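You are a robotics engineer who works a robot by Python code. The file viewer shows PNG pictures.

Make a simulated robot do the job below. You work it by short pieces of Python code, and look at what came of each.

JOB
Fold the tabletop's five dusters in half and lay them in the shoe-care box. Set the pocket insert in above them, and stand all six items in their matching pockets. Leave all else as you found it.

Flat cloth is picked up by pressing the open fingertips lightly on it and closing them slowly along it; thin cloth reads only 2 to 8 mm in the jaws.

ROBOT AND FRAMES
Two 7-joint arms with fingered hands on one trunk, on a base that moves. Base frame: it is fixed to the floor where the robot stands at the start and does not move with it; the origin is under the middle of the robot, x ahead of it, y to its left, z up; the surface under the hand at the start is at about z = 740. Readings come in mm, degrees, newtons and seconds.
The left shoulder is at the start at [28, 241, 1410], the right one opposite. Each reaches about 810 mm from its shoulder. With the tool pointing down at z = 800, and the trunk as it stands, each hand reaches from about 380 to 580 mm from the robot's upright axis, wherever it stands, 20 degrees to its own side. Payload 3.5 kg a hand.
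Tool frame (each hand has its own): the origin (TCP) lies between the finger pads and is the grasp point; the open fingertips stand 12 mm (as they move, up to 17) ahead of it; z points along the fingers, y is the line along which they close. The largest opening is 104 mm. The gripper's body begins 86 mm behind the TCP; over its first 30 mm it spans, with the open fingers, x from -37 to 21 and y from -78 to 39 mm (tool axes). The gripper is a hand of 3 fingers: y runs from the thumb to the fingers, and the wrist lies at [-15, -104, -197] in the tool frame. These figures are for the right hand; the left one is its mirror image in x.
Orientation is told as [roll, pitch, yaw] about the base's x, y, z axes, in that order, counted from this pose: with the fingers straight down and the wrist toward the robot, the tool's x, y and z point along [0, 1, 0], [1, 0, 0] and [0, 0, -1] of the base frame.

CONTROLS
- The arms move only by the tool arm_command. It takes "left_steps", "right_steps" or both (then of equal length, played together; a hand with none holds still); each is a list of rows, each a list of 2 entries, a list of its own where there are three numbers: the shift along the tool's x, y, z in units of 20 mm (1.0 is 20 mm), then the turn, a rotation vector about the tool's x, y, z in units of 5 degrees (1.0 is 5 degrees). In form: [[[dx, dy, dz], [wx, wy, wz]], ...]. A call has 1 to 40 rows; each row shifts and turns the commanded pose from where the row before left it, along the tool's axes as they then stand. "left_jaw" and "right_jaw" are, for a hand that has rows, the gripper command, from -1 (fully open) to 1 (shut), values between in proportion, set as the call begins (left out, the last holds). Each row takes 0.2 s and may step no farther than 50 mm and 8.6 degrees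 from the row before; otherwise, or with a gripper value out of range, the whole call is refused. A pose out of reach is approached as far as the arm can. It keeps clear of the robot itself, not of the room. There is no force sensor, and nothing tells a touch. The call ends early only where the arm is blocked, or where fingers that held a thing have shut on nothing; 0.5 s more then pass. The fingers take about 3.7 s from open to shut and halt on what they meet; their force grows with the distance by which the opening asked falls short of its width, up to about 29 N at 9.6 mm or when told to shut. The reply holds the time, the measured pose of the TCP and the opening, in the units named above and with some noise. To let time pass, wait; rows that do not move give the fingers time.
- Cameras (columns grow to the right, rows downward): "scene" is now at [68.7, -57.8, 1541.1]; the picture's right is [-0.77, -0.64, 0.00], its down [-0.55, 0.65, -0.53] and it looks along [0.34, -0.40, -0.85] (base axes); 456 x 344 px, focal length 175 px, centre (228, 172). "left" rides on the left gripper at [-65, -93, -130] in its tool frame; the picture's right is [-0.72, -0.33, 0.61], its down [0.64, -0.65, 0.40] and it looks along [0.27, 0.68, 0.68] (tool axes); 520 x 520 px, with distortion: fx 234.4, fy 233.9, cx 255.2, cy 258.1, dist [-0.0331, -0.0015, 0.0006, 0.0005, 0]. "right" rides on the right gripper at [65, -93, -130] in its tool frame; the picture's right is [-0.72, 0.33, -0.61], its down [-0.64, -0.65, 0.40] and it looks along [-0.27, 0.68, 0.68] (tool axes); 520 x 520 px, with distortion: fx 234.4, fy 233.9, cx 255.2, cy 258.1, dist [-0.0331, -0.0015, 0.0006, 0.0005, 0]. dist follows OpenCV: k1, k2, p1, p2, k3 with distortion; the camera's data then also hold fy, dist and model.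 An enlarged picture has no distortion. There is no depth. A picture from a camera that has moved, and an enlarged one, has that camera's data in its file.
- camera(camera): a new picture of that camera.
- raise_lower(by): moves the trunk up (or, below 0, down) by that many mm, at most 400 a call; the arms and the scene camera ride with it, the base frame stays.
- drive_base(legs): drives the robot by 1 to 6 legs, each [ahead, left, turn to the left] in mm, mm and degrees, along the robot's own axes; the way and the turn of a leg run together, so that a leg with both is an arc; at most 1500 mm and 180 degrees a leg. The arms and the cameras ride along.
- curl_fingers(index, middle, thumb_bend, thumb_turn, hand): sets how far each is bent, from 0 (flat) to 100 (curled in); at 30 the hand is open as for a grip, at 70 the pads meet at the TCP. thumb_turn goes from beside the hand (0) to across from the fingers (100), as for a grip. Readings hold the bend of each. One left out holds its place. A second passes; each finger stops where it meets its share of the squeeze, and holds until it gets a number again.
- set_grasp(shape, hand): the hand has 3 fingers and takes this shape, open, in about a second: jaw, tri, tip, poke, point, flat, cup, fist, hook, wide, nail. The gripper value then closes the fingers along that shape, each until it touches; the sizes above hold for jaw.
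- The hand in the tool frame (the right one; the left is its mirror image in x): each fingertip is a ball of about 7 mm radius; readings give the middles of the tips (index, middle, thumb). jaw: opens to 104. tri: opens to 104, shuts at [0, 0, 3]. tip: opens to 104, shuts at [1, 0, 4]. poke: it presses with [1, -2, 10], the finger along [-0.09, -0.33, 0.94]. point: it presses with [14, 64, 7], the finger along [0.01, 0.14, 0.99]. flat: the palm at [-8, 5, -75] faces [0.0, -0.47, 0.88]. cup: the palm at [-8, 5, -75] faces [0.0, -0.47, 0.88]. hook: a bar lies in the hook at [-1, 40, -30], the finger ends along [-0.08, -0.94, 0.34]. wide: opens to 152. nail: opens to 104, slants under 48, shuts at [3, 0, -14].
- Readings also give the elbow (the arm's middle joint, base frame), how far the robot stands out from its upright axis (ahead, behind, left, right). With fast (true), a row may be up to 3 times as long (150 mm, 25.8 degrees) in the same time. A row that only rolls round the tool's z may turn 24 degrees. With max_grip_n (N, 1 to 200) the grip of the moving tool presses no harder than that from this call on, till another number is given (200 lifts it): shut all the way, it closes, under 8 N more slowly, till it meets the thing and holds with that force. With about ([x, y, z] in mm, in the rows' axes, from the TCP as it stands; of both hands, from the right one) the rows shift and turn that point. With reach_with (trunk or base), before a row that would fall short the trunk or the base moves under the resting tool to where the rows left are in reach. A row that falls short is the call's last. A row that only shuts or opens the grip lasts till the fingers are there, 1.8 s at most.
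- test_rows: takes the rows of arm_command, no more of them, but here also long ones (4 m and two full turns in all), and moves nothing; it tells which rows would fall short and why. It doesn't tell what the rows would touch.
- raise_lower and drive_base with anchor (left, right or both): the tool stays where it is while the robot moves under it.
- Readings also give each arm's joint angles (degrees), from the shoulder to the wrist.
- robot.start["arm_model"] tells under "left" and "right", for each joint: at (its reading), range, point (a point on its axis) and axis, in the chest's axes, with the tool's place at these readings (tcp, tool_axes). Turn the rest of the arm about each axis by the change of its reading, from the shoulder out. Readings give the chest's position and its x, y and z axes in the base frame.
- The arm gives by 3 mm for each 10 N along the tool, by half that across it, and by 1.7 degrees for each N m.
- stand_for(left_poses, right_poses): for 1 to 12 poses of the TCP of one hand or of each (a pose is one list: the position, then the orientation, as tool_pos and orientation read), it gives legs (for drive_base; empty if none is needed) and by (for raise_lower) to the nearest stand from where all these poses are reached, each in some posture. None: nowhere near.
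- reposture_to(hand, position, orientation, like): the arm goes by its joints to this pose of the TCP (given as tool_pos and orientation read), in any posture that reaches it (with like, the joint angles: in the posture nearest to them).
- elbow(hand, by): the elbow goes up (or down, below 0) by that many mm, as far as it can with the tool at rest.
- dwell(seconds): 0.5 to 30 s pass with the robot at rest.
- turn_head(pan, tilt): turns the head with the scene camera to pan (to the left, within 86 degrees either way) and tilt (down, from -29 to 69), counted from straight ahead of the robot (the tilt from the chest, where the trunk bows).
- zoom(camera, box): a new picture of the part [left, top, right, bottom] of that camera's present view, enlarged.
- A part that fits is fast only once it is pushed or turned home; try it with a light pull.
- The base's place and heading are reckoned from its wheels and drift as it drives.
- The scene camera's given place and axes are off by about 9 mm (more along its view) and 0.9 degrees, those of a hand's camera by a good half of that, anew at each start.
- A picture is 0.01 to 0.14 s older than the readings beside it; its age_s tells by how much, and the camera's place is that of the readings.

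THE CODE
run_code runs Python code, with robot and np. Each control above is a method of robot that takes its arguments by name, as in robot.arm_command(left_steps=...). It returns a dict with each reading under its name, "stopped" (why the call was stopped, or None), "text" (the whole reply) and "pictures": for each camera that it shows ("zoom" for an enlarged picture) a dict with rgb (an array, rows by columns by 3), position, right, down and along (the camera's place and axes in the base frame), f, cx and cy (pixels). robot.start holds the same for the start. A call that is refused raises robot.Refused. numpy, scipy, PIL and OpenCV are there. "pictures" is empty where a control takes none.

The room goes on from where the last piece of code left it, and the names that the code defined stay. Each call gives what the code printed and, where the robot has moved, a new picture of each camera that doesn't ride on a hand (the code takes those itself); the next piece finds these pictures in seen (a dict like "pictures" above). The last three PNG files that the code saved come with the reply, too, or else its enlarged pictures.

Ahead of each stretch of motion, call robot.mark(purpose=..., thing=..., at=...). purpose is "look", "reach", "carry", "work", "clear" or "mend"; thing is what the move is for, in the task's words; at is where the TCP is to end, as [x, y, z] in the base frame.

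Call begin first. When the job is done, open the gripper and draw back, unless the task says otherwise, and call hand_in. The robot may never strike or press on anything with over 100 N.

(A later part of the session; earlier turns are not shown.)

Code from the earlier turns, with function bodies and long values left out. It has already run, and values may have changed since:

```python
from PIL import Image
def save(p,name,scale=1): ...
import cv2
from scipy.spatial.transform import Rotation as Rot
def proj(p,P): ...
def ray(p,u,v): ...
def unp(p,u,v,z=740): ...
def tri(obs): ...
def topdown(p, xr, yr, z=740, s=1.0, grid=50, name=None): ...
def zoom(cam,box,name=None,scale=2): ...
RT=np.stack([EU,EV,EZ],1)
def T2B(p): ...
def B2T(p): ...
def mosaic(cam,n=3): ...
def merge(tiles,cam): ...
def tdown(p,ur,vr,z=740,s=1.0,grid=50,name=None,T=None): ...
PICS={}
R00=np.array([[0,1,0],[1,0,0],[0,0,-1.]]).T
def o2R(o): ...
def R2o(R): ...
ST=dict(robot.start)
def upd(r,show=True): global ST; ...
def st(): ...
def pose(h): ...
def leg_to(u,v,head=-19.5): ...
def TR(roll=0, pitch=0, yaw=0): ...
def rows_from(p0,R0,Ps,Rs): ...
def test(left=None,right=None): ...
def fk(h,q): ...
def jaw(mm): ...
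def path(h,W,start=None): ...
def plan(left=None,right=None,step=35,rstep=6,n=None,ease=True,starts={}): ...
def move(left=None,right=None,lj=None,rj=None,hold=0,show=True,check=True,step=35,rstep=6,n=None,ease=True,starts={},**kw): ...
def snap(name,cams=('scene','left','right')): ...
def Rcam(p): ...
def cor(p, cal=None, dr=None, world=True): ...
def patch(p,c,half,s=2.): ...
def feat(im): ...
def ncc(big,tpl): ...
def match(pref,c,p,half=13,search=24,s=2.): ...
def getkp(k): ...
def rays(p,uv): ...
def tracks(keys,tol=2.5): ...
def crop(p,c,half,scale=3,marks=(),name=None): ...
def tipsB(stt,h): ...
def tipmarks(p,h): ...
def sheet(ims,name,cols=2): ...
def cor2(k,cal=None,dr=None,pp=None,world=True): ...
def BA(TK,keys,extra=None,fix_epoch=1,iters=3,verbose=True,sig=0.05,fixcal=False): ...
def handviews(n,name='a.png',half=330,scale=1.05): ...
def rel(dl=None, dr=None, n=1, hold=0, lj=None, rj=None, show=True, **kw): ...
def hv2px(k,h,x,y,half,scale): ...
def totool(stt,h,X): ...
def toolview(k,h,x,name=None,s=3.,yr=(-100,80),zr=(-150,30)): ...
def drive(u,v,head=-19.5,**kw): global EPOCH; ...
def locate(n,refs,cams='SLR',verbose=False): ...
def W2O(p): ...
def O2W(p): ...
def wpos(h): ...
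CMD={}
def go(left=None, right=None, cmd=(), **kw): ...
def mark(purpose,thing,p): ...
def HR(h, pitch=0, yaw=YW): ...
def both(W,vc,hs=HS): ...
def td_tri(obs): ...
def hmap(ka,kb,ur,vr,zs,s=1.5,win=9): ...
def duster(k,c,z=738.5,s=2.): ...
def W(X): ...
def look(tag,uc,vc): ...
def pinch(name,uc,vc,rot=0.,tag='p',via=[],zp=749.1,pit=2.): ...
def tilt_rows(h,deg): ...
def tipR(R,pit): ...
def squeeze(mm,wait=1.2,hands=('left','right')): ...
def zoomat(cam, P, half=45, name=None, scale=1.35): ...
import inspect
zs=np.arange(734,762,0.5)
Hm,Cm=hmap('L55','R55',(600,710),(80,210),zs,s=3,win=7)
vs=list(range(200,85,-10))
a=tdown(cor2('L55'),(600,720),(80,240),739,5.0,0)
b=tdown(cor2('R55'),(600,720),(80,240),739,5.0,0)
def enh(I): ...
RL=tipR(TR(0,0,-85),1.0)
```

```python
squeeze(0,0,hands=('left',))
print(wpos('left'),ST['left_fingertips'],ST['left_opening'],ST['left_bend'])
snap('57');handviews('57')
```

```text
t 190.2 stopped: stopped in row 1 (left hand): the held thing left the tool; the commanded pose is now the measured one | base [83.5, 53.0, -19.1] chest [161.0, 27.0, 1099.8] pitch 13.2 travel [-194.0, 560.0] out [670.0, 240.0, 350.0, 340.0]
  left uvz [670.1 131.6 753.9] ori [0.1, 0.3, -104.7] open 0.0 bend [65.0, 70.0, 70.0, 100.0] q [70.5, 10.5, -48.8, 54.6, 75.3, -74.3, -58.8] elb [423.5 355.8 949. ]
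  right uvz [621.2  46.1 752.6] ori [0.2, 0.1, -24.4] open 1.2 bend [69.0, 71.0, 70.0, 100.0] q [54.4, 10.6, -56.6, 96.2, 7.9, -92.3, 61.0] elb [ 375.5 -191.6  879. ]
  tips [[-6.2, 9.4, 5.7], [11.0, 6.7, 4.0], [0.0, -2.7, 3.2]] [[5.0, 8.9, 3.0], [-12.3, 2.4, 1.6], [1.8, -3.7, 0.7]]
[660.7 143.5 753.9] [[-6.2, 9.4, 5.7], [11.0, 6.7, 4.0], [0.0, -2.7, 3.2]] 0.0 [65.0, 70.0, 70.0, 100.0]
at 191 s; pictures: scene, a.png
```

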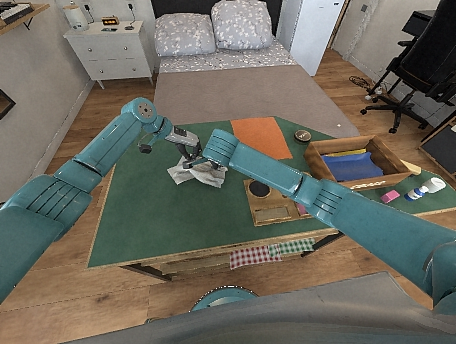

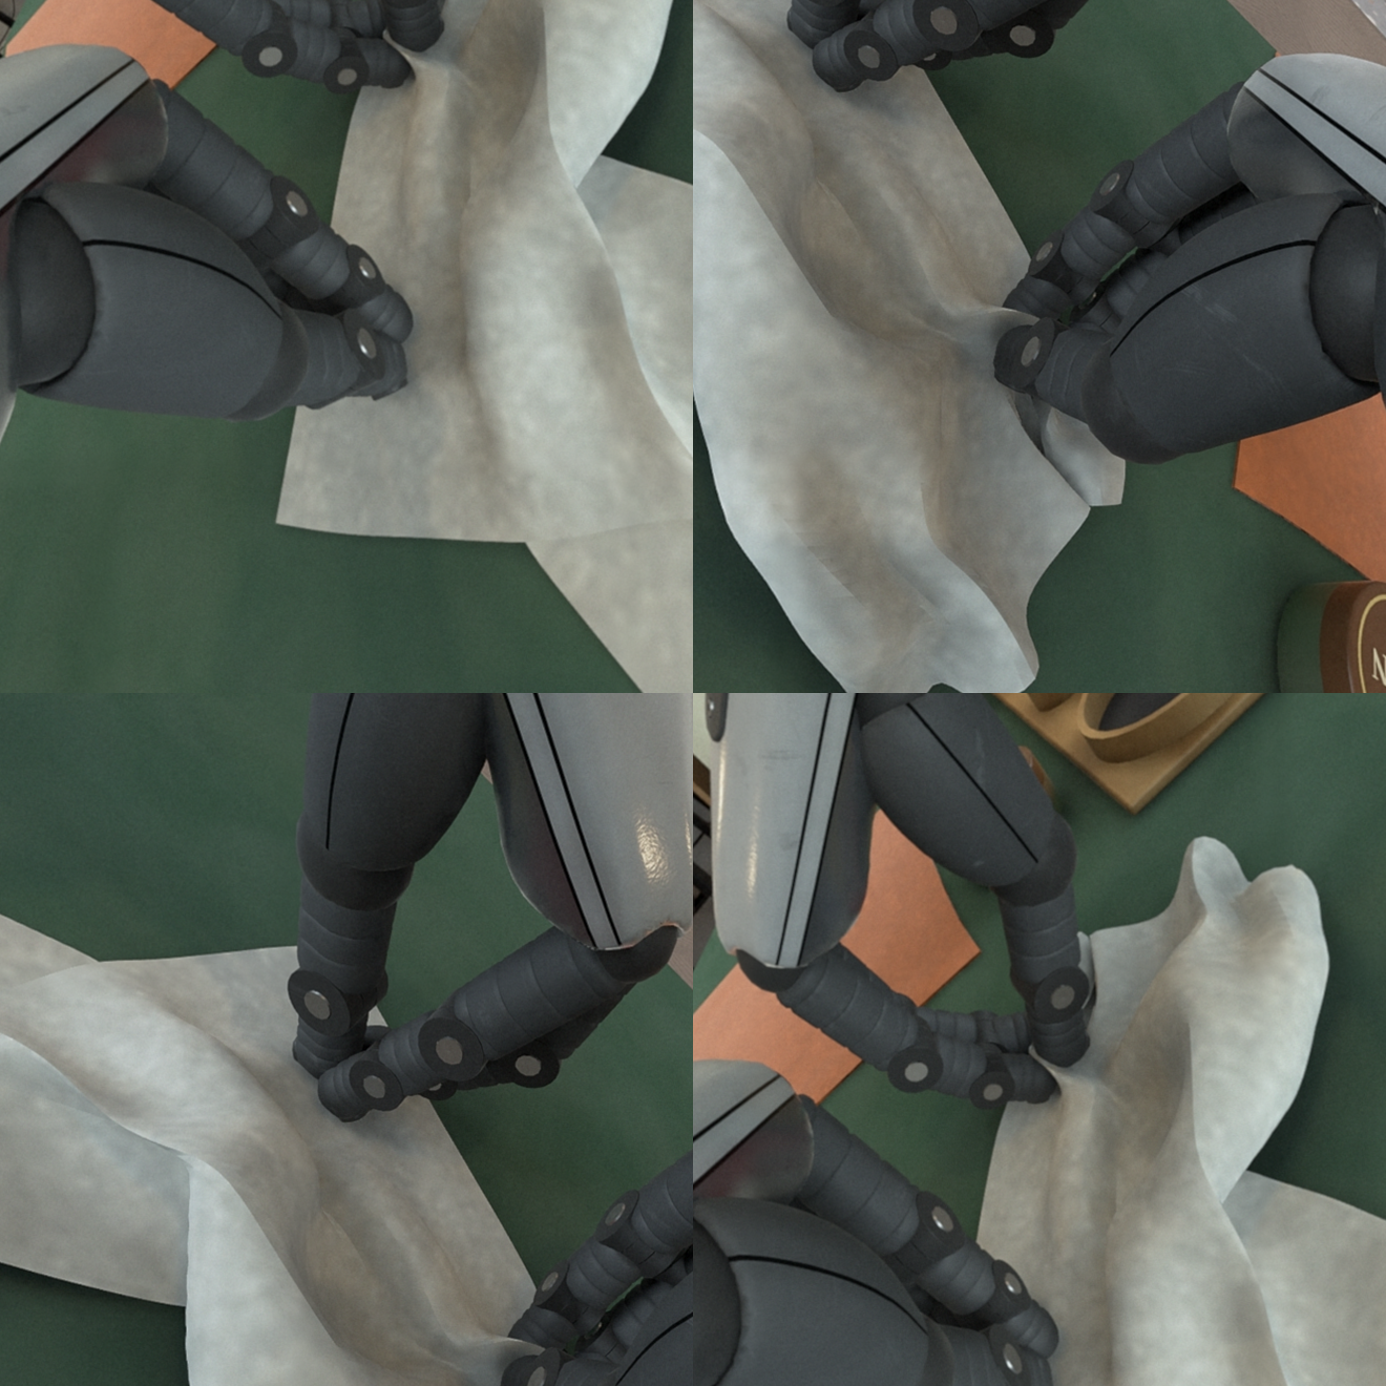

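```python
seenk=set()
for k,p in PICS.items():
    if not k.startswith('L') or 'state' not in p: continue
    s=p['state']
    out=[]
    for h in('left','right'):
        pos=np.array(s[h+'_tool_pos']);o=s[h+'_orientation']
        R=Rot.from_euler('xyz',o,degrees=True).as_matrix()@R00
        tip=-np.degrees(np.arcsin(R[2,1]));rl=np.degrees(np.arcsin(R[2,0]))
        t=np.array(s[h+'_fingertips']);tz=(pos+t@R.T)[:,2]
        out.append('%s z%.1f tip%.1f roll%.1f op%.0f tipsz %s y %s'%(h[0],pos[2],tip,rl,s[h+'_opening'],np.round(tz,1),np.round(t[:,1],0)))
    if min(s['left_tool_pos'][2],s['right_tool_pos'][2])<760: print(k,' | '.join(out))
a=tdown(cor2('L57'),(560,740),(20,250),739,3.3,20);b=tdown(cor2('R57'),(560,740),(20,250),739,3.3,20)
sheet([a,b],'a.png',2)
```

```text
L4 l z752.5 tip-0.1 roll0.0 op49 tipsz [748.9 748.9 750.1] y [ 32.  31. -33.] | r z752.5 tip-0.0 roll-0.1 op49 tipsz [749.5 748.5 749.1] y [ 33.  31. -33.]
L5 l z751.1 tip-0.2 roll-0.1 op12 tipsz [748.4 748.5 750.3] y [  7.  12. -10.] | r z750.9 tip-0.2 roll-0.0 op12 tipsz [747.8 748.7 749.6] y [ 8. 11. -8.]
L12 l z753.1 tip-0.3 roll0.1 op0 tipsz [748.3 749.2 748.7] y [ 5.  1. -6.] | r z751.8 tip0.1 roll0.0 op8 tipsz [749.8 748.  751.4] y [11.  6. -5.]
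L13 l z752.2 tip-0.4 roll0.1 op52 tipsz [748.  749.9 748.9] y [ 33.  33. -34.] | r z751.8 tip0.1 roll0.0 op8 tipsz [749.7 748.6 751.4] y [11.  6. -5.]
L14 l z750.3 tip-0.4 roll0.1 op20 tipsz [749.7 749.  752. ] y [10. 15. -6.] | r z751.8 tip0.1 roll0.0 op8 tipsz [749.7 748.6 751.4] y [11.  6. -5.]
L15 l z751.6 tip-0.4 roll-0.1 op5 tipsz [748.5 750.7 751.2] y [ 7.  5. -8.] | r z751.9 tip0.1 roll0.0 op8 tipsz [749.8 748.7 751.5] y [11.  6. -5.]
L22 l z750.2 tip-0.1 roll0.5 op25 tipsz [748.9 748.7 752.6] y [11. 16. -4.] | r z750.4 tip-0.1 roll0.0 op17 tipsz [748.4 749.2 752. ] y [10. 14. -6.]
L23 l z750.4 tip-0.1 roll0.4 op6 tipsz [748.3 749.7 750.9] y [ 5.  4. -4.] | r z751.2 tip-0.2 roll0.0 op5 tipsz [748.5 749.4 750.1] y [  5.   6. -10.]
L27 l z751.0 tip-0.3 roll-0.2 op22 tipsz [750.2 748.7 751.5] y [11. 17. -7.] | r z764.6 tip-0.1 roll-0.2 op0 tipsz [760.9 761.8 761.8] y [  4.   3. -10.]
L34 l z753.4 tip1.2 roll-0.2 op33 tipsz [749.5 749.5 750.6] y [ 26.  22. -24.] | r z753.2 tip1.2 roll0.0 op34 tipsz [748.7 748.6 750.7] y [ 27.  23. -24.]
L35 l z753.2 tip-0.0 roll-0.2 op22 tipsz [747.8 748.9 750.6] y [ 21.  19. -22.] | r z751.4 tip-0.1 roll0.2 op13 tipsz [747.8 748.6 750.3] y [ 9. 12. -9.]
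L36 l z760.3 tip0.1 roll-0.2 op53 tipsz [756.  755.8 757.2] y [ 35.  33. -35.] | r z758.9 tip-0.0 roll0.2 op52 tipsz [754.8 754.2 755.7] y [ 33.  34. -35.]
L37 l z752.4 tip0.4 roll-0.2 op26 tipsz [748.5 748.5 749.9] y [ 21.  21. -22.] | r z752.0 tip0.4 roll-0.1 op12 tipsz [749.  748.9 749.9] y [ 10.  14. -11.]
L38 l z752.9 tip-0.4 roll-0.2 op26 tipsz [748.3 749.  749.9] y [ 25.  20. -20.] | r z751.2 tip-0.4 roll0.2 op8 tipsz [748.3 748.4 750.8] y [ 8. 10. -6.]
L39 l z752.8 tip-0.7 roll-0.2 op24 tipsz [748.4 748.7 750.1] y [ 19.  19. -19.] | r z751.7 tip-0.4 roll0.2 op5 tipsz [749.3 749.  751.1] y [ 8.  9. -7.]
L40 l z752.5 tip-0.5 roll-0.1 op25 tipsz [748.1 748.3 748.5] y [ 19.  19. -21.] | r z751.7 tip-0.4 roll0.2 op5 tipsz [748.1 749.  751.1] y [ 6.  9. -7.]
L41 l z752.4 tip-0.5 roll-0.2 op0 tipsz [750.  751.5 749.2] y [ 7.  3. -7.] | r z751.7 tip-0.4 roll0.2 op5 tipsz [748.8 749.  751.1] y [ 8.  9. -7.]
L45 l z753.1 tip0.1 roll-0.5 op48 tipsz [748.7 749.1 750.2] y [ 30.  31. -32.] | r z753.1 tip0.3 roll-0.1 op47 tipsz [748.2 748.6 750.7] y [ 31.  31. -33.]
L46 l z752.6 tip0.1 roll-0.5 op27 tipsz [749.4 747.7 749.9] y [ 19.  20. -18.] | r z752.7 tip0.4 roll-0.1 op30 tipsz [749.  748.7 751.1] y [ 24.  22. -22.]
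L47 l z752.5 tip-0.0 roll-0.5 op0 tipsz [750.6 748.9 751.2] y [-2.  2. -9.] | r z753.5 tip-0.0 roll-0.1 op0 tipsz [750.6 749.6 749.9] y [ -1.   0. -16.]
L48 l z766.7 tip0.1 roll-0.4 op0 tipsz [764.1 762.8 765.4] y [-3.  0. -9.] | r z753.2 tip-0.0 roll-0.1 op0 tipsz [750.3 749.5 749.6] y [ -1.   1. -16.]
L52 l z753.2 tip0.3 roll0.4 op32 tipsz [749.5 749.4 750.2] y [ 23.  24. -23.] | r z752.8 tip0.3 roll0.1 op37 tipsz [747.9 748.3 749.9] y [ 25.  24. -26.]
L53 l z752.1 tip0.5 roll0.4 op0 tipsz [749.1 749.3 749.3] y [-1. -1. -2.] | r z752.0 tip0.2 roll-0.0 op4 tipsz [749.  749.3 751. ] y [ 9.  5. -3.]
L54 l z764.1 tip0.5 roll0.4 op42 tipsz [760.1 760.4 761.5] y [ 28.  28. -30.] | r z752.2 tip0.2 roll0.2 op2 tipsz [749.2 750.5 751.5] y [ 9.  2. -4.]
L55 l z764.1 tip0.5 roll0.4 op42 tipsz [760.1 760.4 761.5] y [ 28.  28. -30.] | r z752.2 tip0.2 roll0.2 op2 tipsz [749.2 750.5 751.5] y [ 9.  2. -4.]
L56 l z752.6 tip0.6 roll0.0 op42 tipsz [748.4 748.3 750. ] y [ 27.  28. -30.] | r z752.3 tip0.2 roll0.2 op2 tipsz [749.3 750.6 751.6] y [ 9.  2. -4.]
L57 l z753.9 tip0.3 roll0.1 op0 tipsz [748.1 749.9 750.7] y [ 9.  7. -3.] | r z752.6 tip0.1 roll0.2 op1 tipsz [749.6 751.  751.9] y [ 9.  2. -4.]
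at 191 s; pictures: a.png
```

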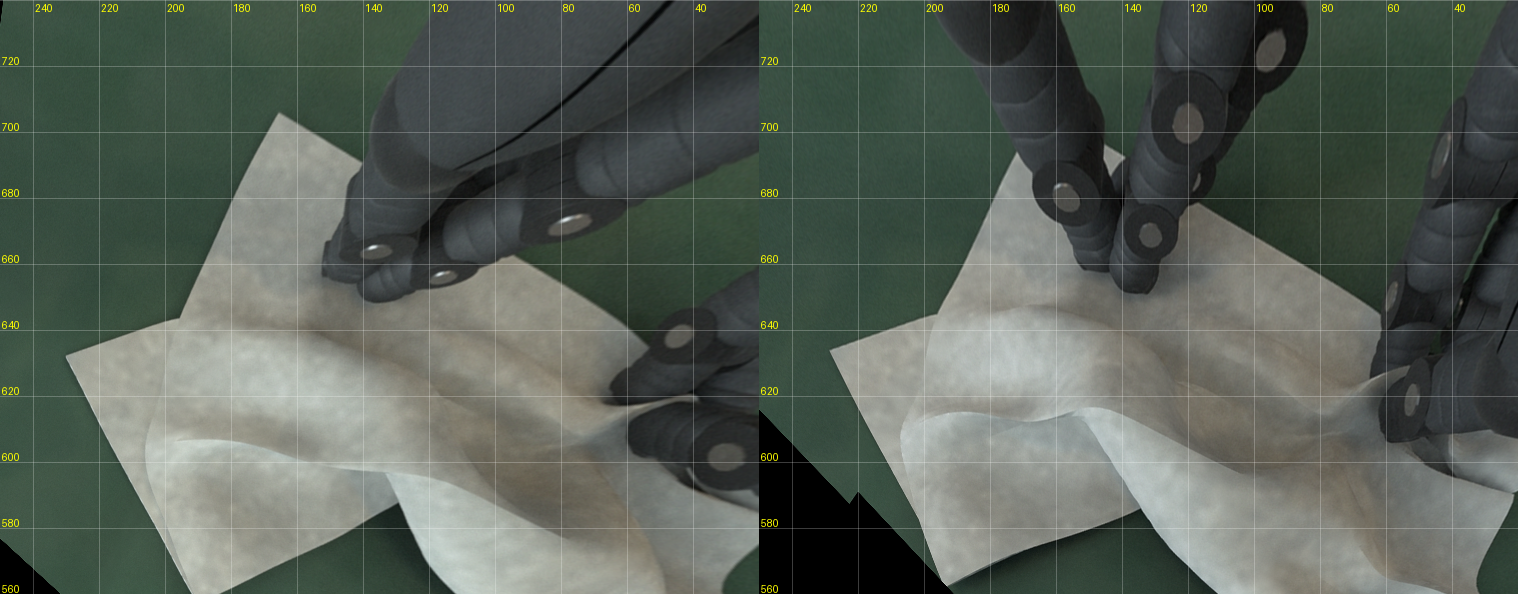

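```python
def camgap(pl,Rl,pr,Rr):
    return np.round(np.linalg.norm(T2B(pl)+Rl@np.array([-65,-93,-130])-T2B(pr)-Rr@np.array([65,-93,-130])),1)
CMD['left']=pose('left')
mark('mend','white duster',[706,151,752])
RL=TR(0,0,-72);RR=TR(0,0,9)
r=go(left=[([662,143.5,751.6],TR(0,0,-85)),([706,149,751.6],RL)],right=[([614,57.5,757],TR(0,0,-5)),([680,56,758],RR)],cmd=('right',),step=10,rstep=4)
print(wpos('left'),wpos('right'),ST['right_opening'])
snap('58');handviews('58')
a=tdown(cor2('L58'),(540,780),(-20,260),739,2.7,20);b=tdown(cor2('R58'),(540,780),(-20,260),739,2.7,20)
sheet([a,b],'b.png',2)
```

```text
t 193.7 stopped: None | base [83.5, 53.0, -19.2] chest [160.9, 27.0, 1099.9] pitch 13.2 travel [-194.0, 560.0] out [700.0, 240.0, 330.0, 340.0]
  left uvz [715.2 136.8 751.5] ori [-0.2, -0.2, -92.0] open 0.0 bend [71.0, 71.0, 70.0, 100.0] q [74.5, 6.0, -47.0, 40.9, 72.5, -67.4, -55.5] elb [435.  332.3 967. ]
  right uvz [689.6  45.2 760. ] ori [-0.1, -0.4, -10.4] open 1.2 bend [69.0, 71.0, 71.0, 100.0] q [61.8, 10.2, -53.9, 81.0, 19.0, -76.1, 42.6] elb [ 401.4 -189.9  909. ]
   err left [-0.3 -0.1 -0.1]
   err right [0.8 1.1 2. ]
[705.7 148.9 751.5] [680.8  57.1 760. ] 1.2
at 198 s; pictures: scene, a.png, b.png
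```

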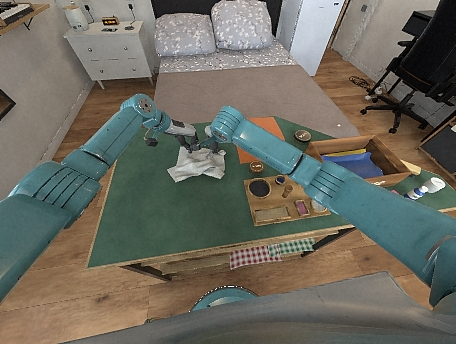

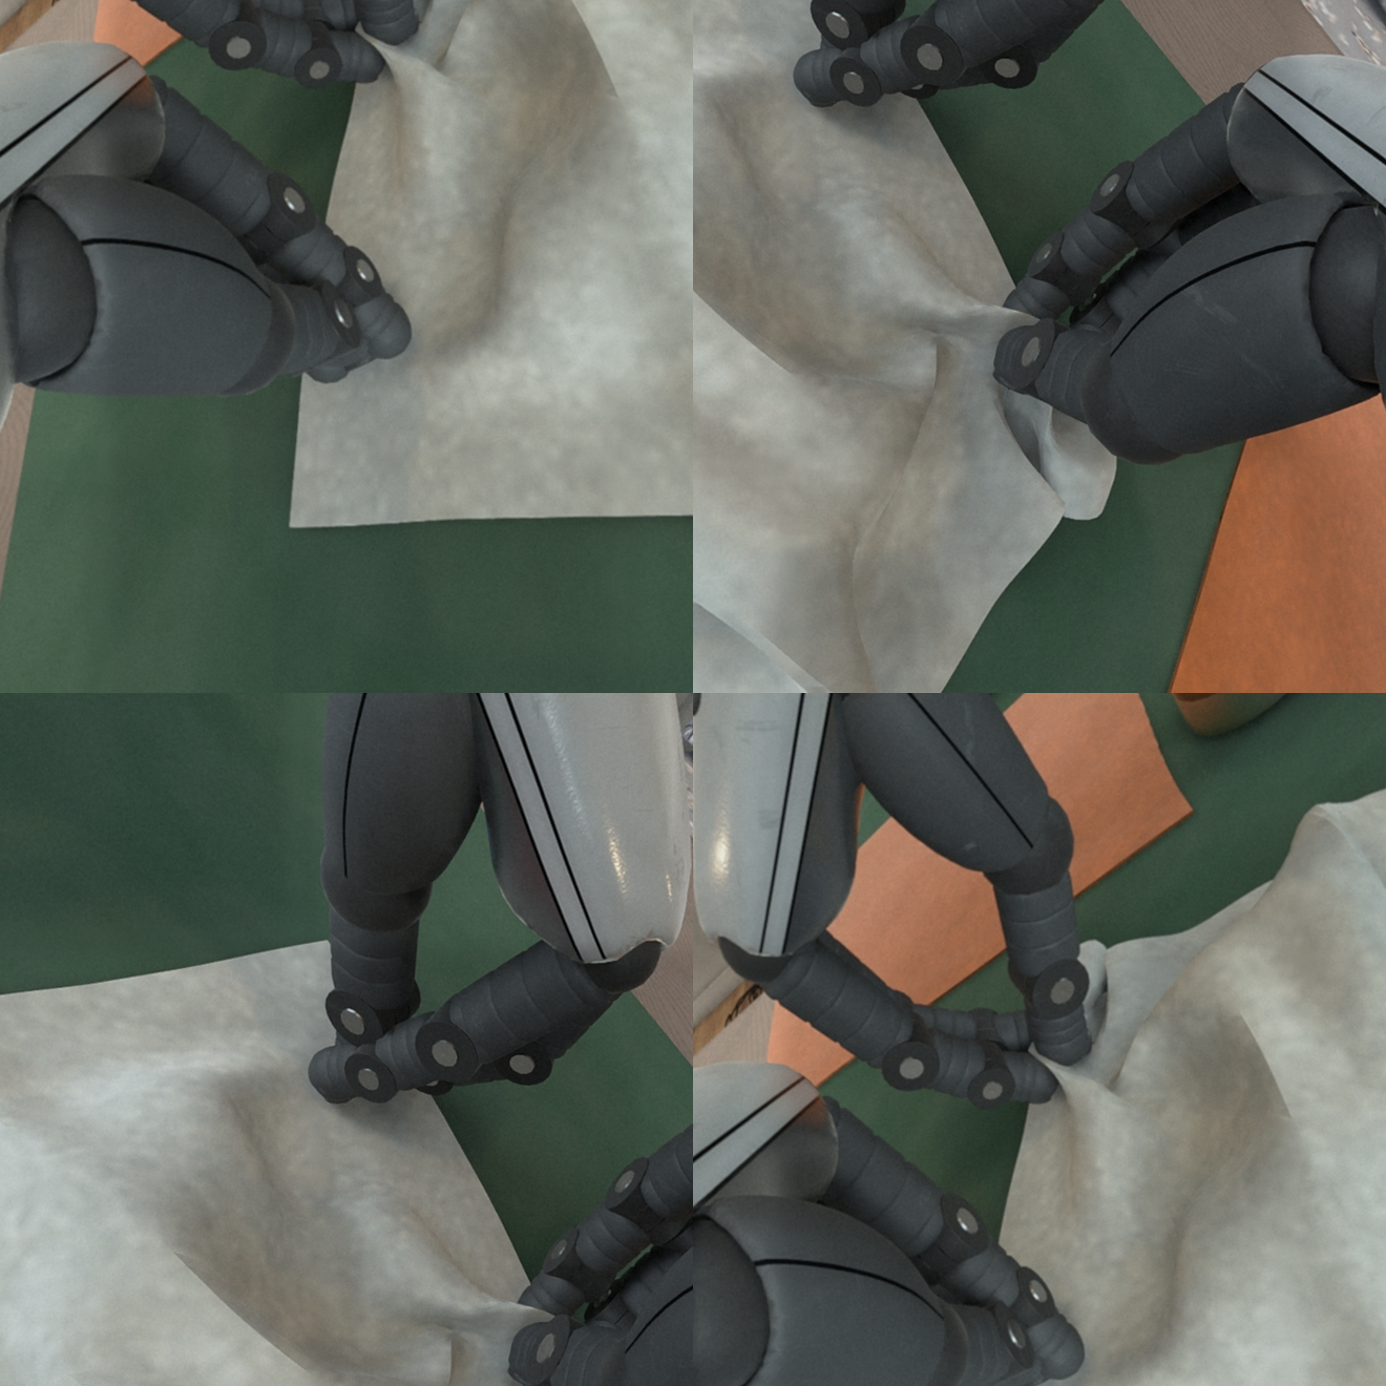

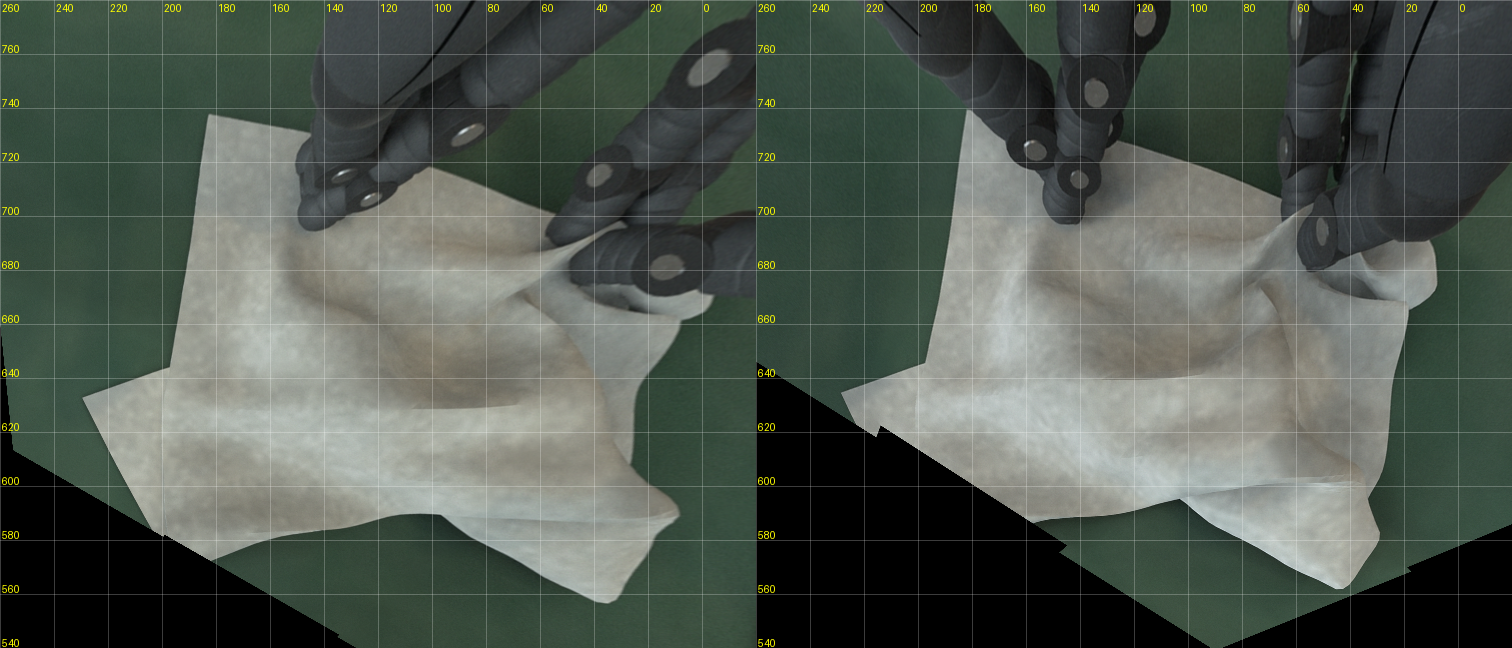

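```python
mark('mend','white duster',[695,166,764])
r=go(left=[([720,146.6,751.4],TR(0,0,-72)),([720,146.6,764],TR(0,0,-72))],right=[([694,54.5,757],TR(0,0,13)),([694,54.5,757],TR(0,0,13))],cmd=('left','right'),step=8,rstep=4)
print(camgap([695,166,764],TR(0,0,-20),[694,54.5,757],TR(0,0,19)))
r=go(left=[([695,166,765],tipR(TR(0,0,-20),0.2))],right=[([694,54.5,757],TR(0,0,19))],cmd=('right',),lj=jaw(69),step=12,rstep=5,hold=2)
print(wpos('left'),wpos('right'),ST['left_opening'],ST['left_fingertips'])
snap('59');handviews('59')
a=tdown(cor2('L59'),(560,790),(-20,260),739,2.7,20);b=tdown(cor2('R59'),(560,790),(-20,260),739,2.7,20)
sheet([a,b],'b.png',2)
```

```text
t 200.1 stopped: None | base [83.5, 53.0, -19.2] chest [161.4, 26.9, 1099.8] pitch 13.2 travel [-194.0, 560.0] out [710.0, 240.0, 310.0, 350.0]
  left uvz [729.7 135.1 761.9] ori [-0.2, 0.0, -92.0] open 0.0 bend [71.0, 70.0, 70.0, 100.0] q [79.1, 2.0, -45.8, 30.5, 73.4, -67.4, -60.4] elb [444.3 312.2 990. ]
  right uvz [703.2  43.3 759.1] ori [-0.1, -0.4, -6.7] open 1.2 bend [69.0, 71.0, 71.0, 100.0] q [63.3, 10.1, -53.5, 77.1, 22.3, -72.2, 37.2] elb [ 406.8 -190.1  916. ]
   err left [ 0.2  0.8 -2.1]
   err right [0.4 0.9 2.1]
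51.5
t 203.3 stopped: None | base [83.5, 53.0, -19.1] chest [161.5, 26.9, 1099.5] pitch 13.2 travel [-194.0, 560.0] out [720.0, 240.0, 380.0, 350.0]
  left uvz [704.7 153.2 765.6] ori [0.4, 0.2, -39.7] open 70.0 bend [44.0, 43.0, 43.0, 99.0] q [63.6, 15.4, -51.3, 78.9, 31.1, -69.5, 25.2] elb [400.9 380.7 920. ]
  right uvz [703.5  44.1 759. ] ori [-0.2, -0.3, -0.6] open 1.2 bend [69.0, 71.0, 71.0, 100.0] q [63.8, 11.3, -53.5, 76.6, 26.8, -69.3, 30.5] elb [ 407.9 -196.1  918. ]
   err left [ 0.1 -0.7  0.6]
   err right [0.8 1.6 2. ]
[695.1 165.3 765.6] [694.7  56.1 759. ] 70.0 [[-5.6, 40.6, 3.5], [10.2, 41.1, 3.9], [-0.2, -41.2, 2.5]]
at 203 s; pictures: scene, a.png, b.png
```

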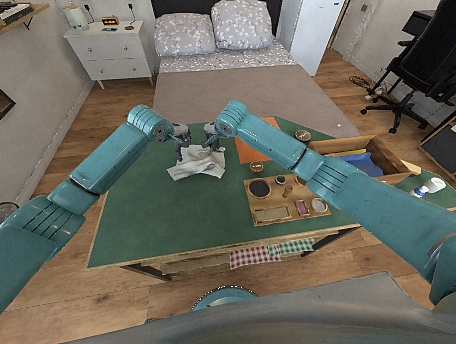

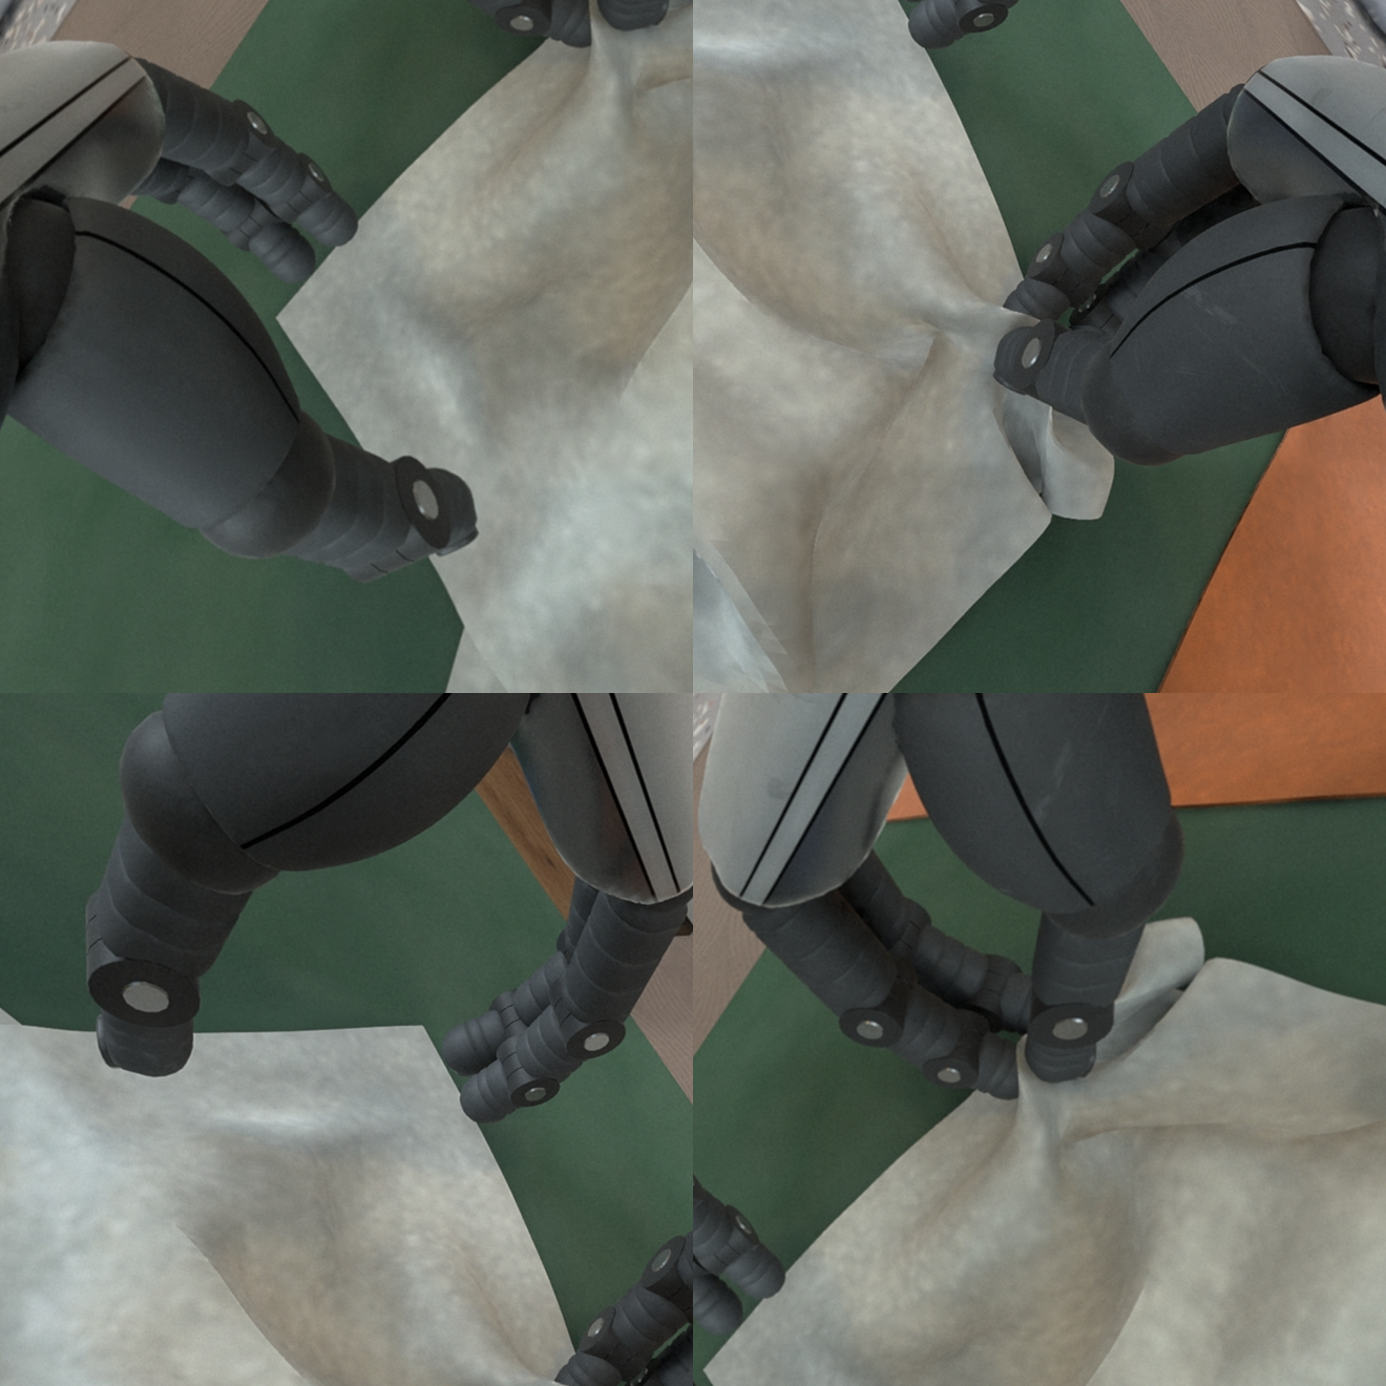

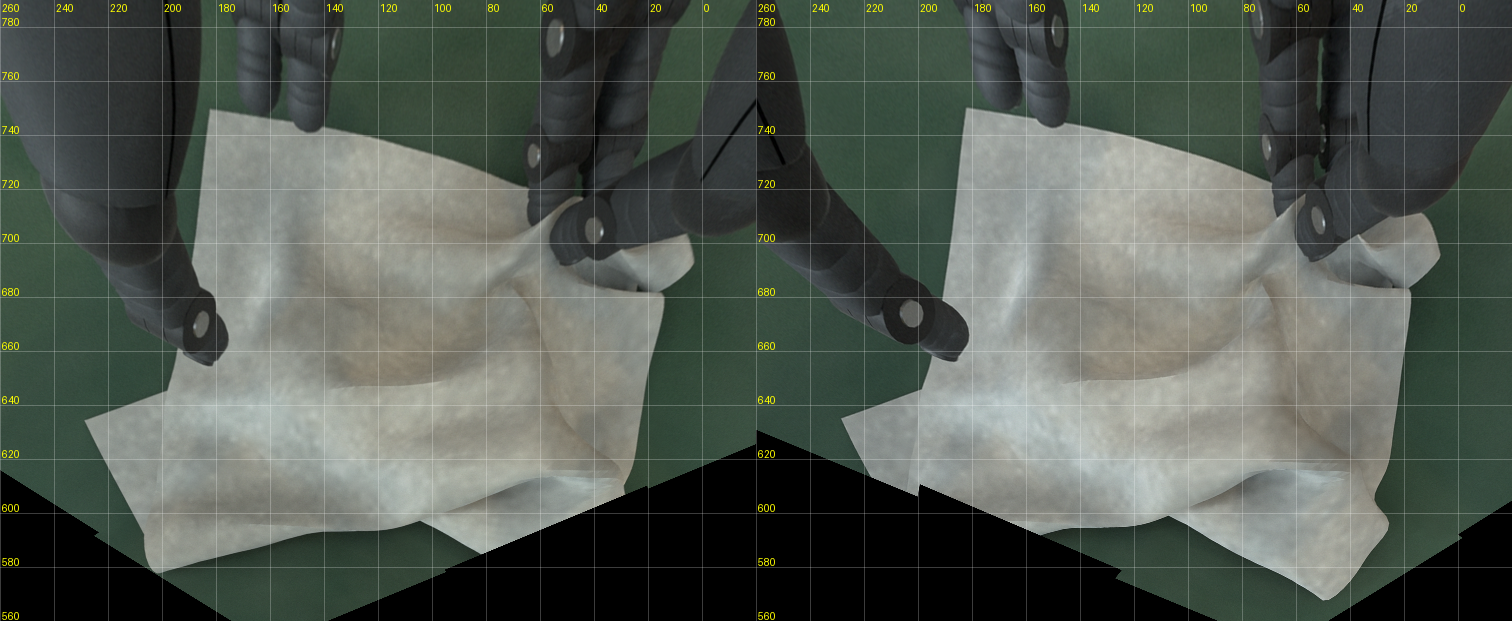

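```python
mark('mend','white duster',[695,165.5,750])
r=go(left=[([695,165.5,749.9],tipR(TR(0,0,-20),0.2))],step=8)
print(wpos('left'),ST['left_fingertips'])
squeeze(0,0,hands=('left',))
print(wpos('left'),ST['left_fingertips'],ST['left_opening'],ST['left_bend'])
snap('60');handviews('60')
```

```text
t 204.0 stopped: None | base [83.5, 53.0, -19.1] chest [161.0, 27.0, 1099.7] pitch 13.2 travel [-194.0, 560.0] out [720.0, 240.0, 380.0, 350.0]
  left uvz [705.4 153.7 752.8] ori [-0.1, -0.2, -39.8] open 69.6 bend [44.0, 44.0, 42.0, 99.0] q [62.4, 15.3, -51.3, 77.5, 30.6, -67.0, 24.7] elb [397.2 379.3 915. ]
  right uvz [703.3  44.  759.4] ori [-0.2, -0.4, -0.6] open 1.2 bend [69.0, 71.0, 71.0, 100.0] q [63.8, 11.3, -53.5, 76.6, 26.8, -69.3, 30.5] elb [ 407.9 -196.1  918. ]
   err left [0.8 0.2 2.9]
[695.8 165.7 752.8] [[-5.6, 40.6, 3.5], [10.2, 41.1, 3.9], [-0.2, -41.2, 2.5]]
t 207.8 stopped: None | base [83.5, 53.0, -19.2] chest [161.3, 26.9, 1099.6] pitch 13.2 travel [-194.0, 560.0] out [700.0, 240.0, 370.0, 350.0]
  left uvz [705.  153.6 750.7] ori [-0.1, 0.0, -39.8] open 17.6 bend [67.0, 67.0, 77.0, 100.0] q [62.4, 15.2, -51.4, 77.3, 30.7, -67.0, 24.6] elb [397.2 379.3 914. ]
  right uvz [703.4  44.  759.3] ori [-0.1, -0.4, -0.6] open 1.2 bend [69.0, 71.0, 71.0, 100.0] q [63.8, 11.3, -53.4, 76.7, 26.8, -69.4, 30.5] elb [ 407.9 -196.1  918. ]
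  tips [[-5.5, 14.1, 2.3], [10.6, 13.8, 1.3], [-0.8, 0.1, -2.2]] [[5.0, 8.9, 3.0], [-12.3, 2.4, 1.6], [1.8, -3.7, 0.7]]
[695.4 165.7 750.7] [[-5.5, 14.1, 2.3], [10.6, 13.8, 1.3], [-0.8, 0.1, -2.2]] 17.6 [67.0, 67.0, 77.0, 100.0]
at 208 s; pictures: scene, a.png
```

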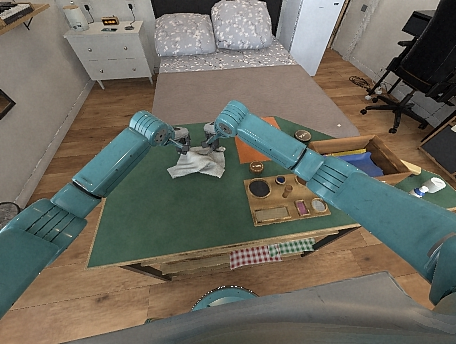

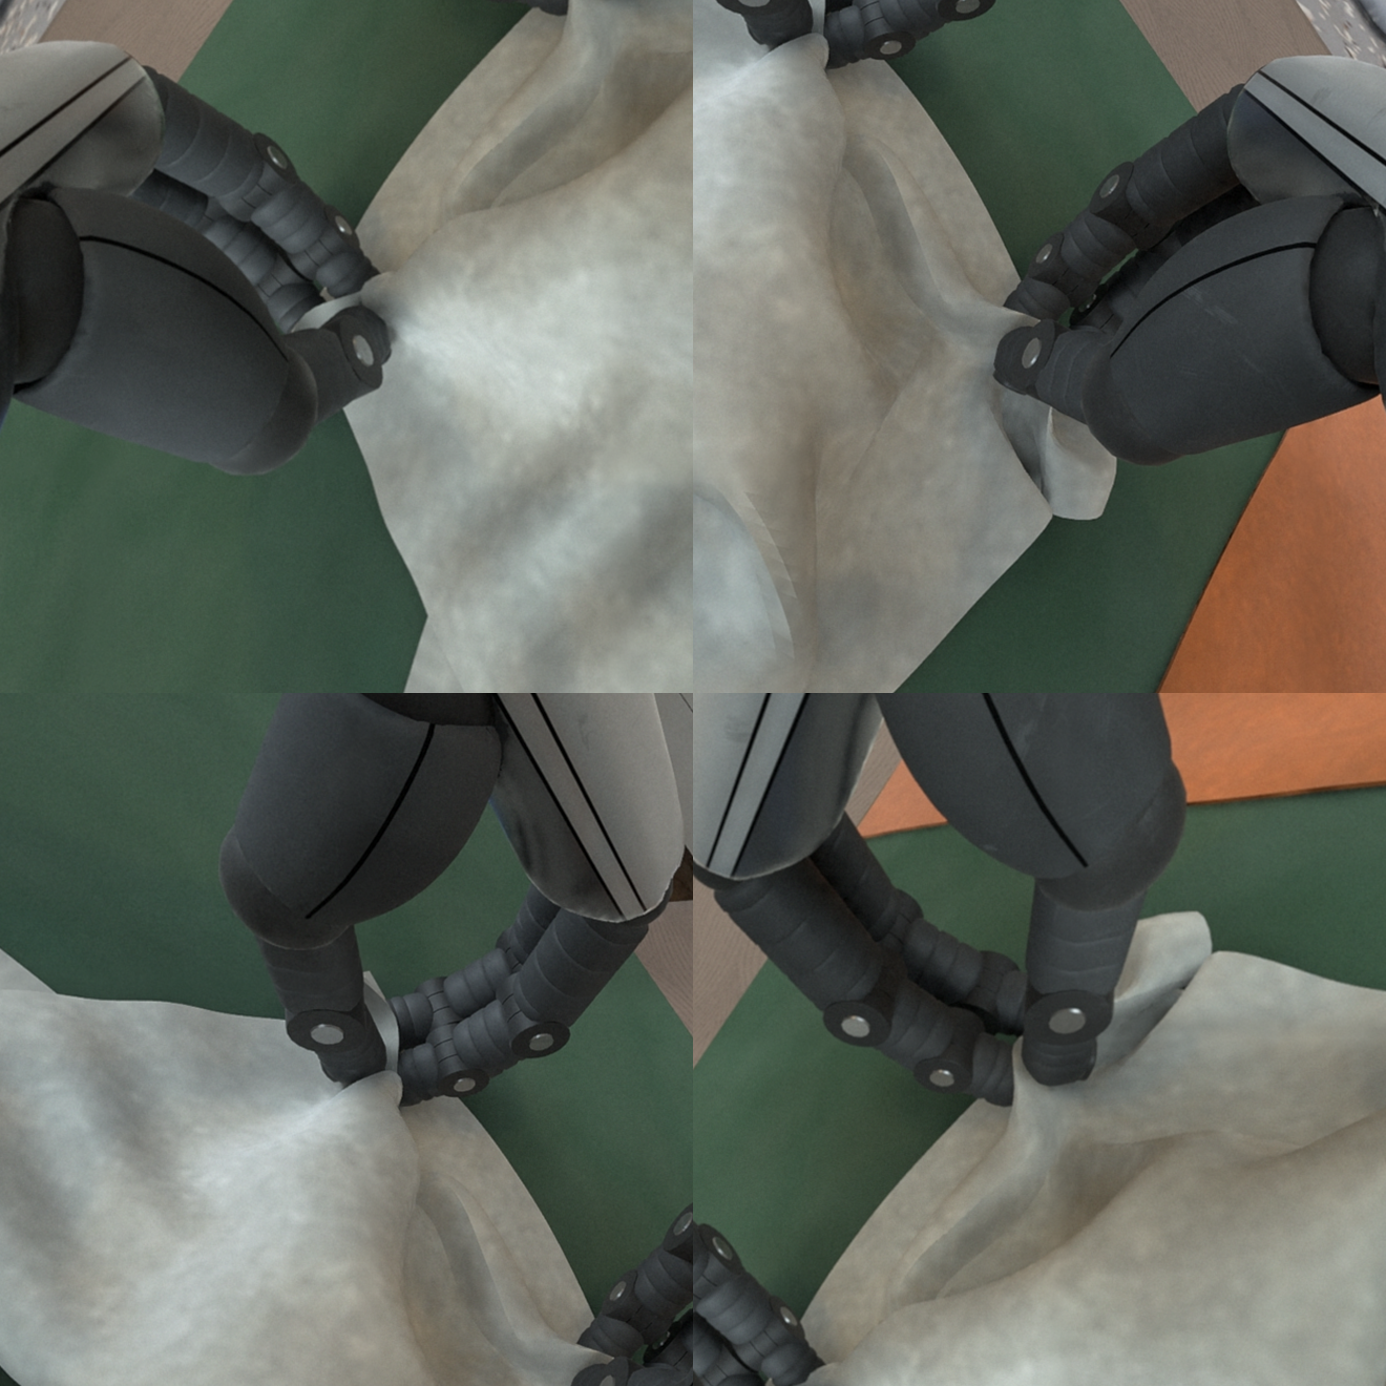

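```python
def two(Wp,vl,vr,yl=19,yr=19,dul=0,dzl=0):
    return dict(left=[([u+dul,vl,z+dzl],HR('left',p,yl)) for u,z,p in Wp],right=[([u,vr,z],HR('right',p,yr)) for u,z,p in Wp])
mark('mend','white duster',[625,110,950])
r=go(**two([(694,772,0)],166,54.5),cmd=('left','right'),step=8)
print(ST['left_opening'],ST['right_opening'],ST['left_fingertips'])
if ST['left_opening']>0.3:
    r=go(**two([(675,840,3),(640,910,8),(620,955,12)],169,52),cmd=('left','right'),step=25)
print(wpos('left'),wpos('right'),ST['left_opening'],ST['right_opening'])
snap('61');handviews('61',half=480,scale=0.72)
```

```text
t 209.4 stopped: None | base [83.5, 53.0, -19.1] chest [161.5, 26.9, 1099.6] pitch 13.2 travel [-194.0, 560.0] out [700.0, 240.0, 380.0, 350.0]
  left uvz [704.  154.7 772. ] ori [-0.1, 0.1, -38.9] open 9.6 bend [65.0, 68.0, 73.0, 100.0] q [63.6, 15.6, -50.5, 80.0, 31.0, -70.7, 25.9] elb [400.6 381.6 920. ]
  right uvz [703.7  43.9 773.9] ori [-0.1, -0.3, -0.6] open 1.2 bend [69.0, 71.0, 71.0, 100.0] q [64.9, 11.5, -52.8, 78.1, 27.5, -71.5, 30.5] elb [ 411.4 -197.   922. ]
   err left [0.5 0.8 0. ]
   err right [0.9 1.5 1.9]
9.6 1.2 [[-6.0, 15.0, 2.4], [10.3, 11.3, 2.5], [-2.3, 1.7, -1.2]]
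t 212.0 stopped: None | base [83.5, 53.0, -19.1] chest [161.5, 26.9, 1099.7] pitch 13.2 travel [-194.0, 560.0] out [620.0, 240.0, 410.0, 380.0]
  left uvz [629.7 158.5 954.8] ori [3.7, -11.4, -39.2] open 5.6 bend [69.0, 66.0, 76.0, 100.0] q [71.3, 22.1, -45.2, 116.1, 31.6, -96.9, 37.8] elb [414.8 416.3 961. ]
  right uvz [628.6  40.7 956.5] ori [-3.7, -11.6, 0.0] open 1.2 bend [69.0, 72.0, 71.0, 100.0] q [73.6, 17.1, -49.0, 113.7, 28.4, -98.7, 41.6] elb [ 430.6 -227.3  966. ]
   err left [ 0.1  1.  -0.2]
   err right [-0.2  0.2  1.5]
[620.1 170.  954.8] [619.8  52.2 956.5] 5.6 1.2
at 216 s; pictures: scene, a.png
```

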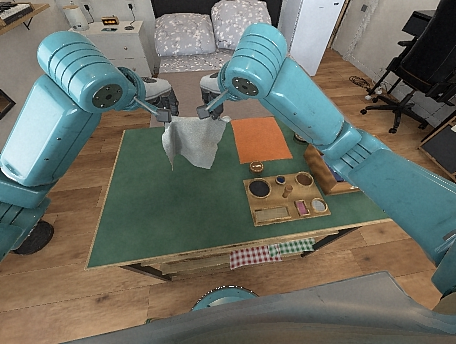

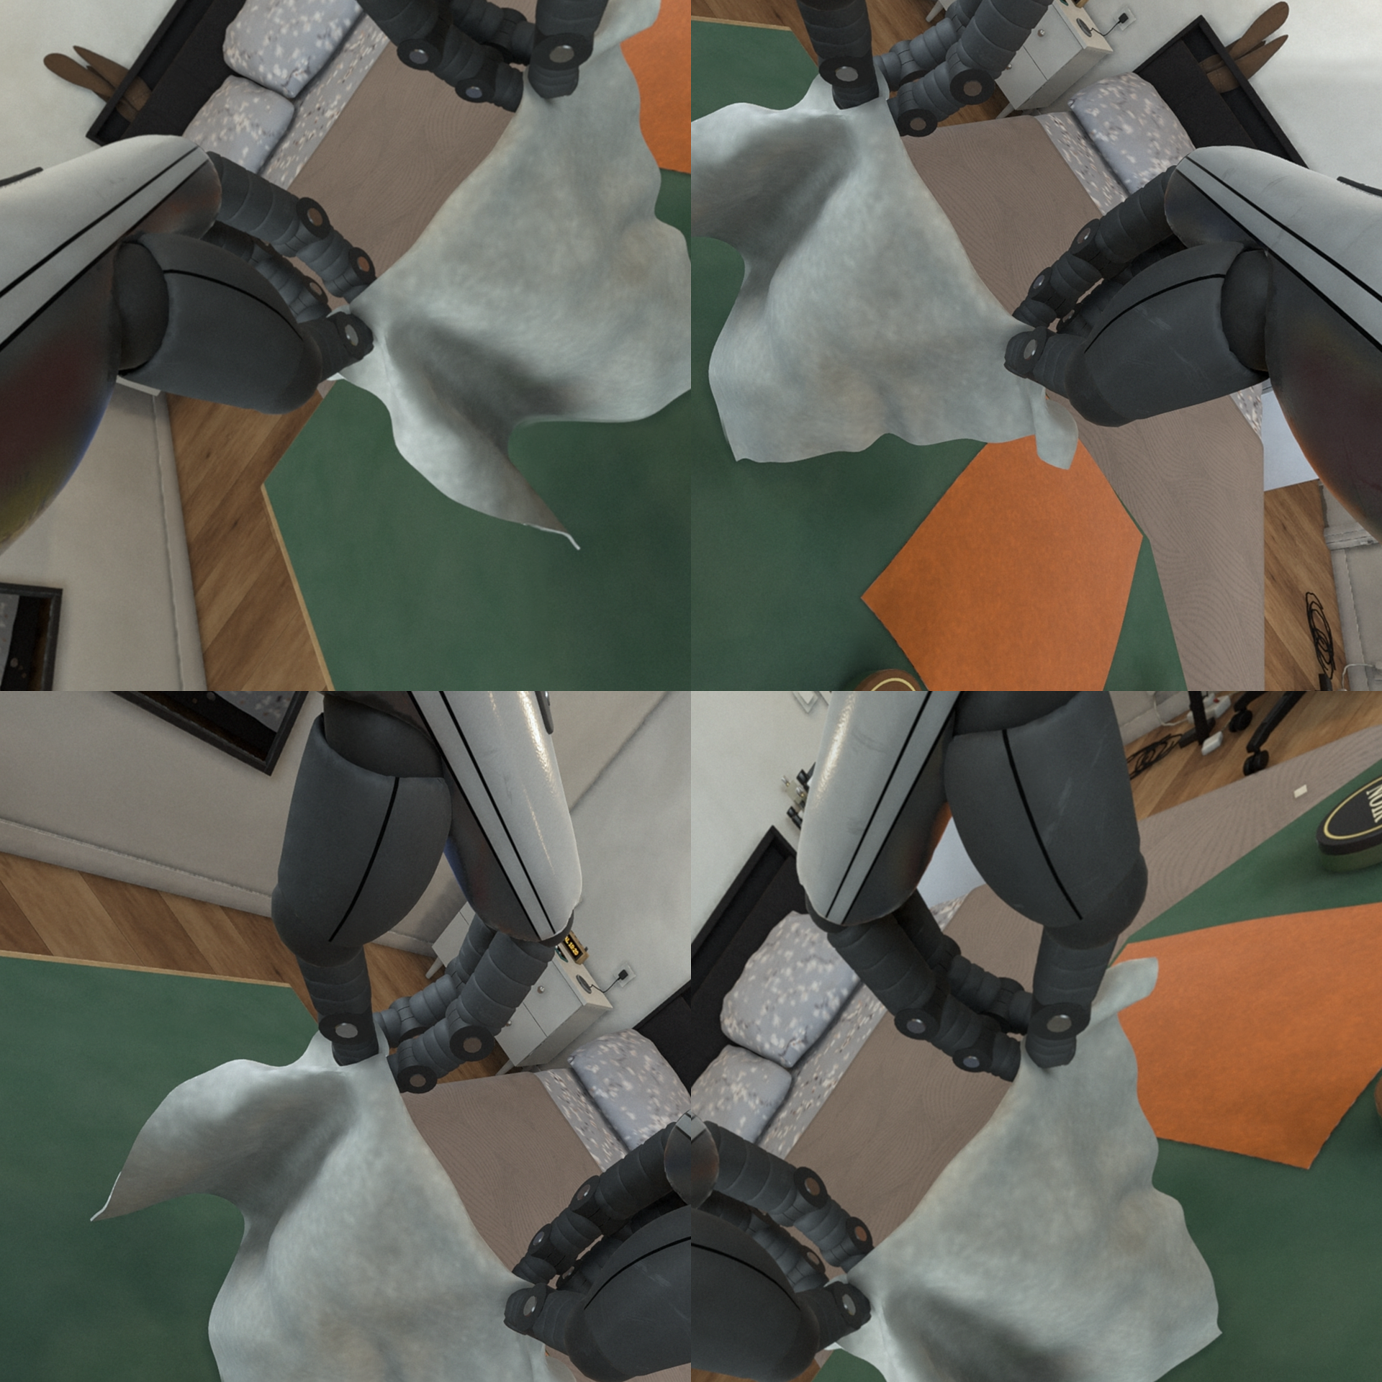

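```python
q=cor2('S61');c=proj(q,T2B([620,110,860]))[0];print(c,PICS['S61']['rgb'].shape)
im,o=crop(PICS['S61'],c,220,2.4);im.save('a.png');print(o)
X,r=tri([hv2px('L61','left',578,548,480,0.72),hv2px('R61','left',92,1220-691,480,0.72)]);print('near-left corner',B2T(X),r)
X,r=tri([hv2px('L61','right',1221-691,1333-691,480,0.72),hv2px('R61','right',737-691,461,480,0.72)]);print('near-right corner',B2T(X),r)
X,r=tri([hv2px('L61','right',1157-691,960-691,480,0.72),hv2px('R61','right',1070-691,469,480,0.72)]);print('far-right flap',B2T(X),r)
```

```text
[734.7 537.5] (1285, 1704, 3)
(514, 317)
near-left corner [592.  199.  785.6] [1. 1.]
near-right corner [603.2  78.8 754.5] [1.3 1.3]
far-right flap [608.7  10.4 944.3] [1.1 1.1]
at 216 s; pictures: a.png
```

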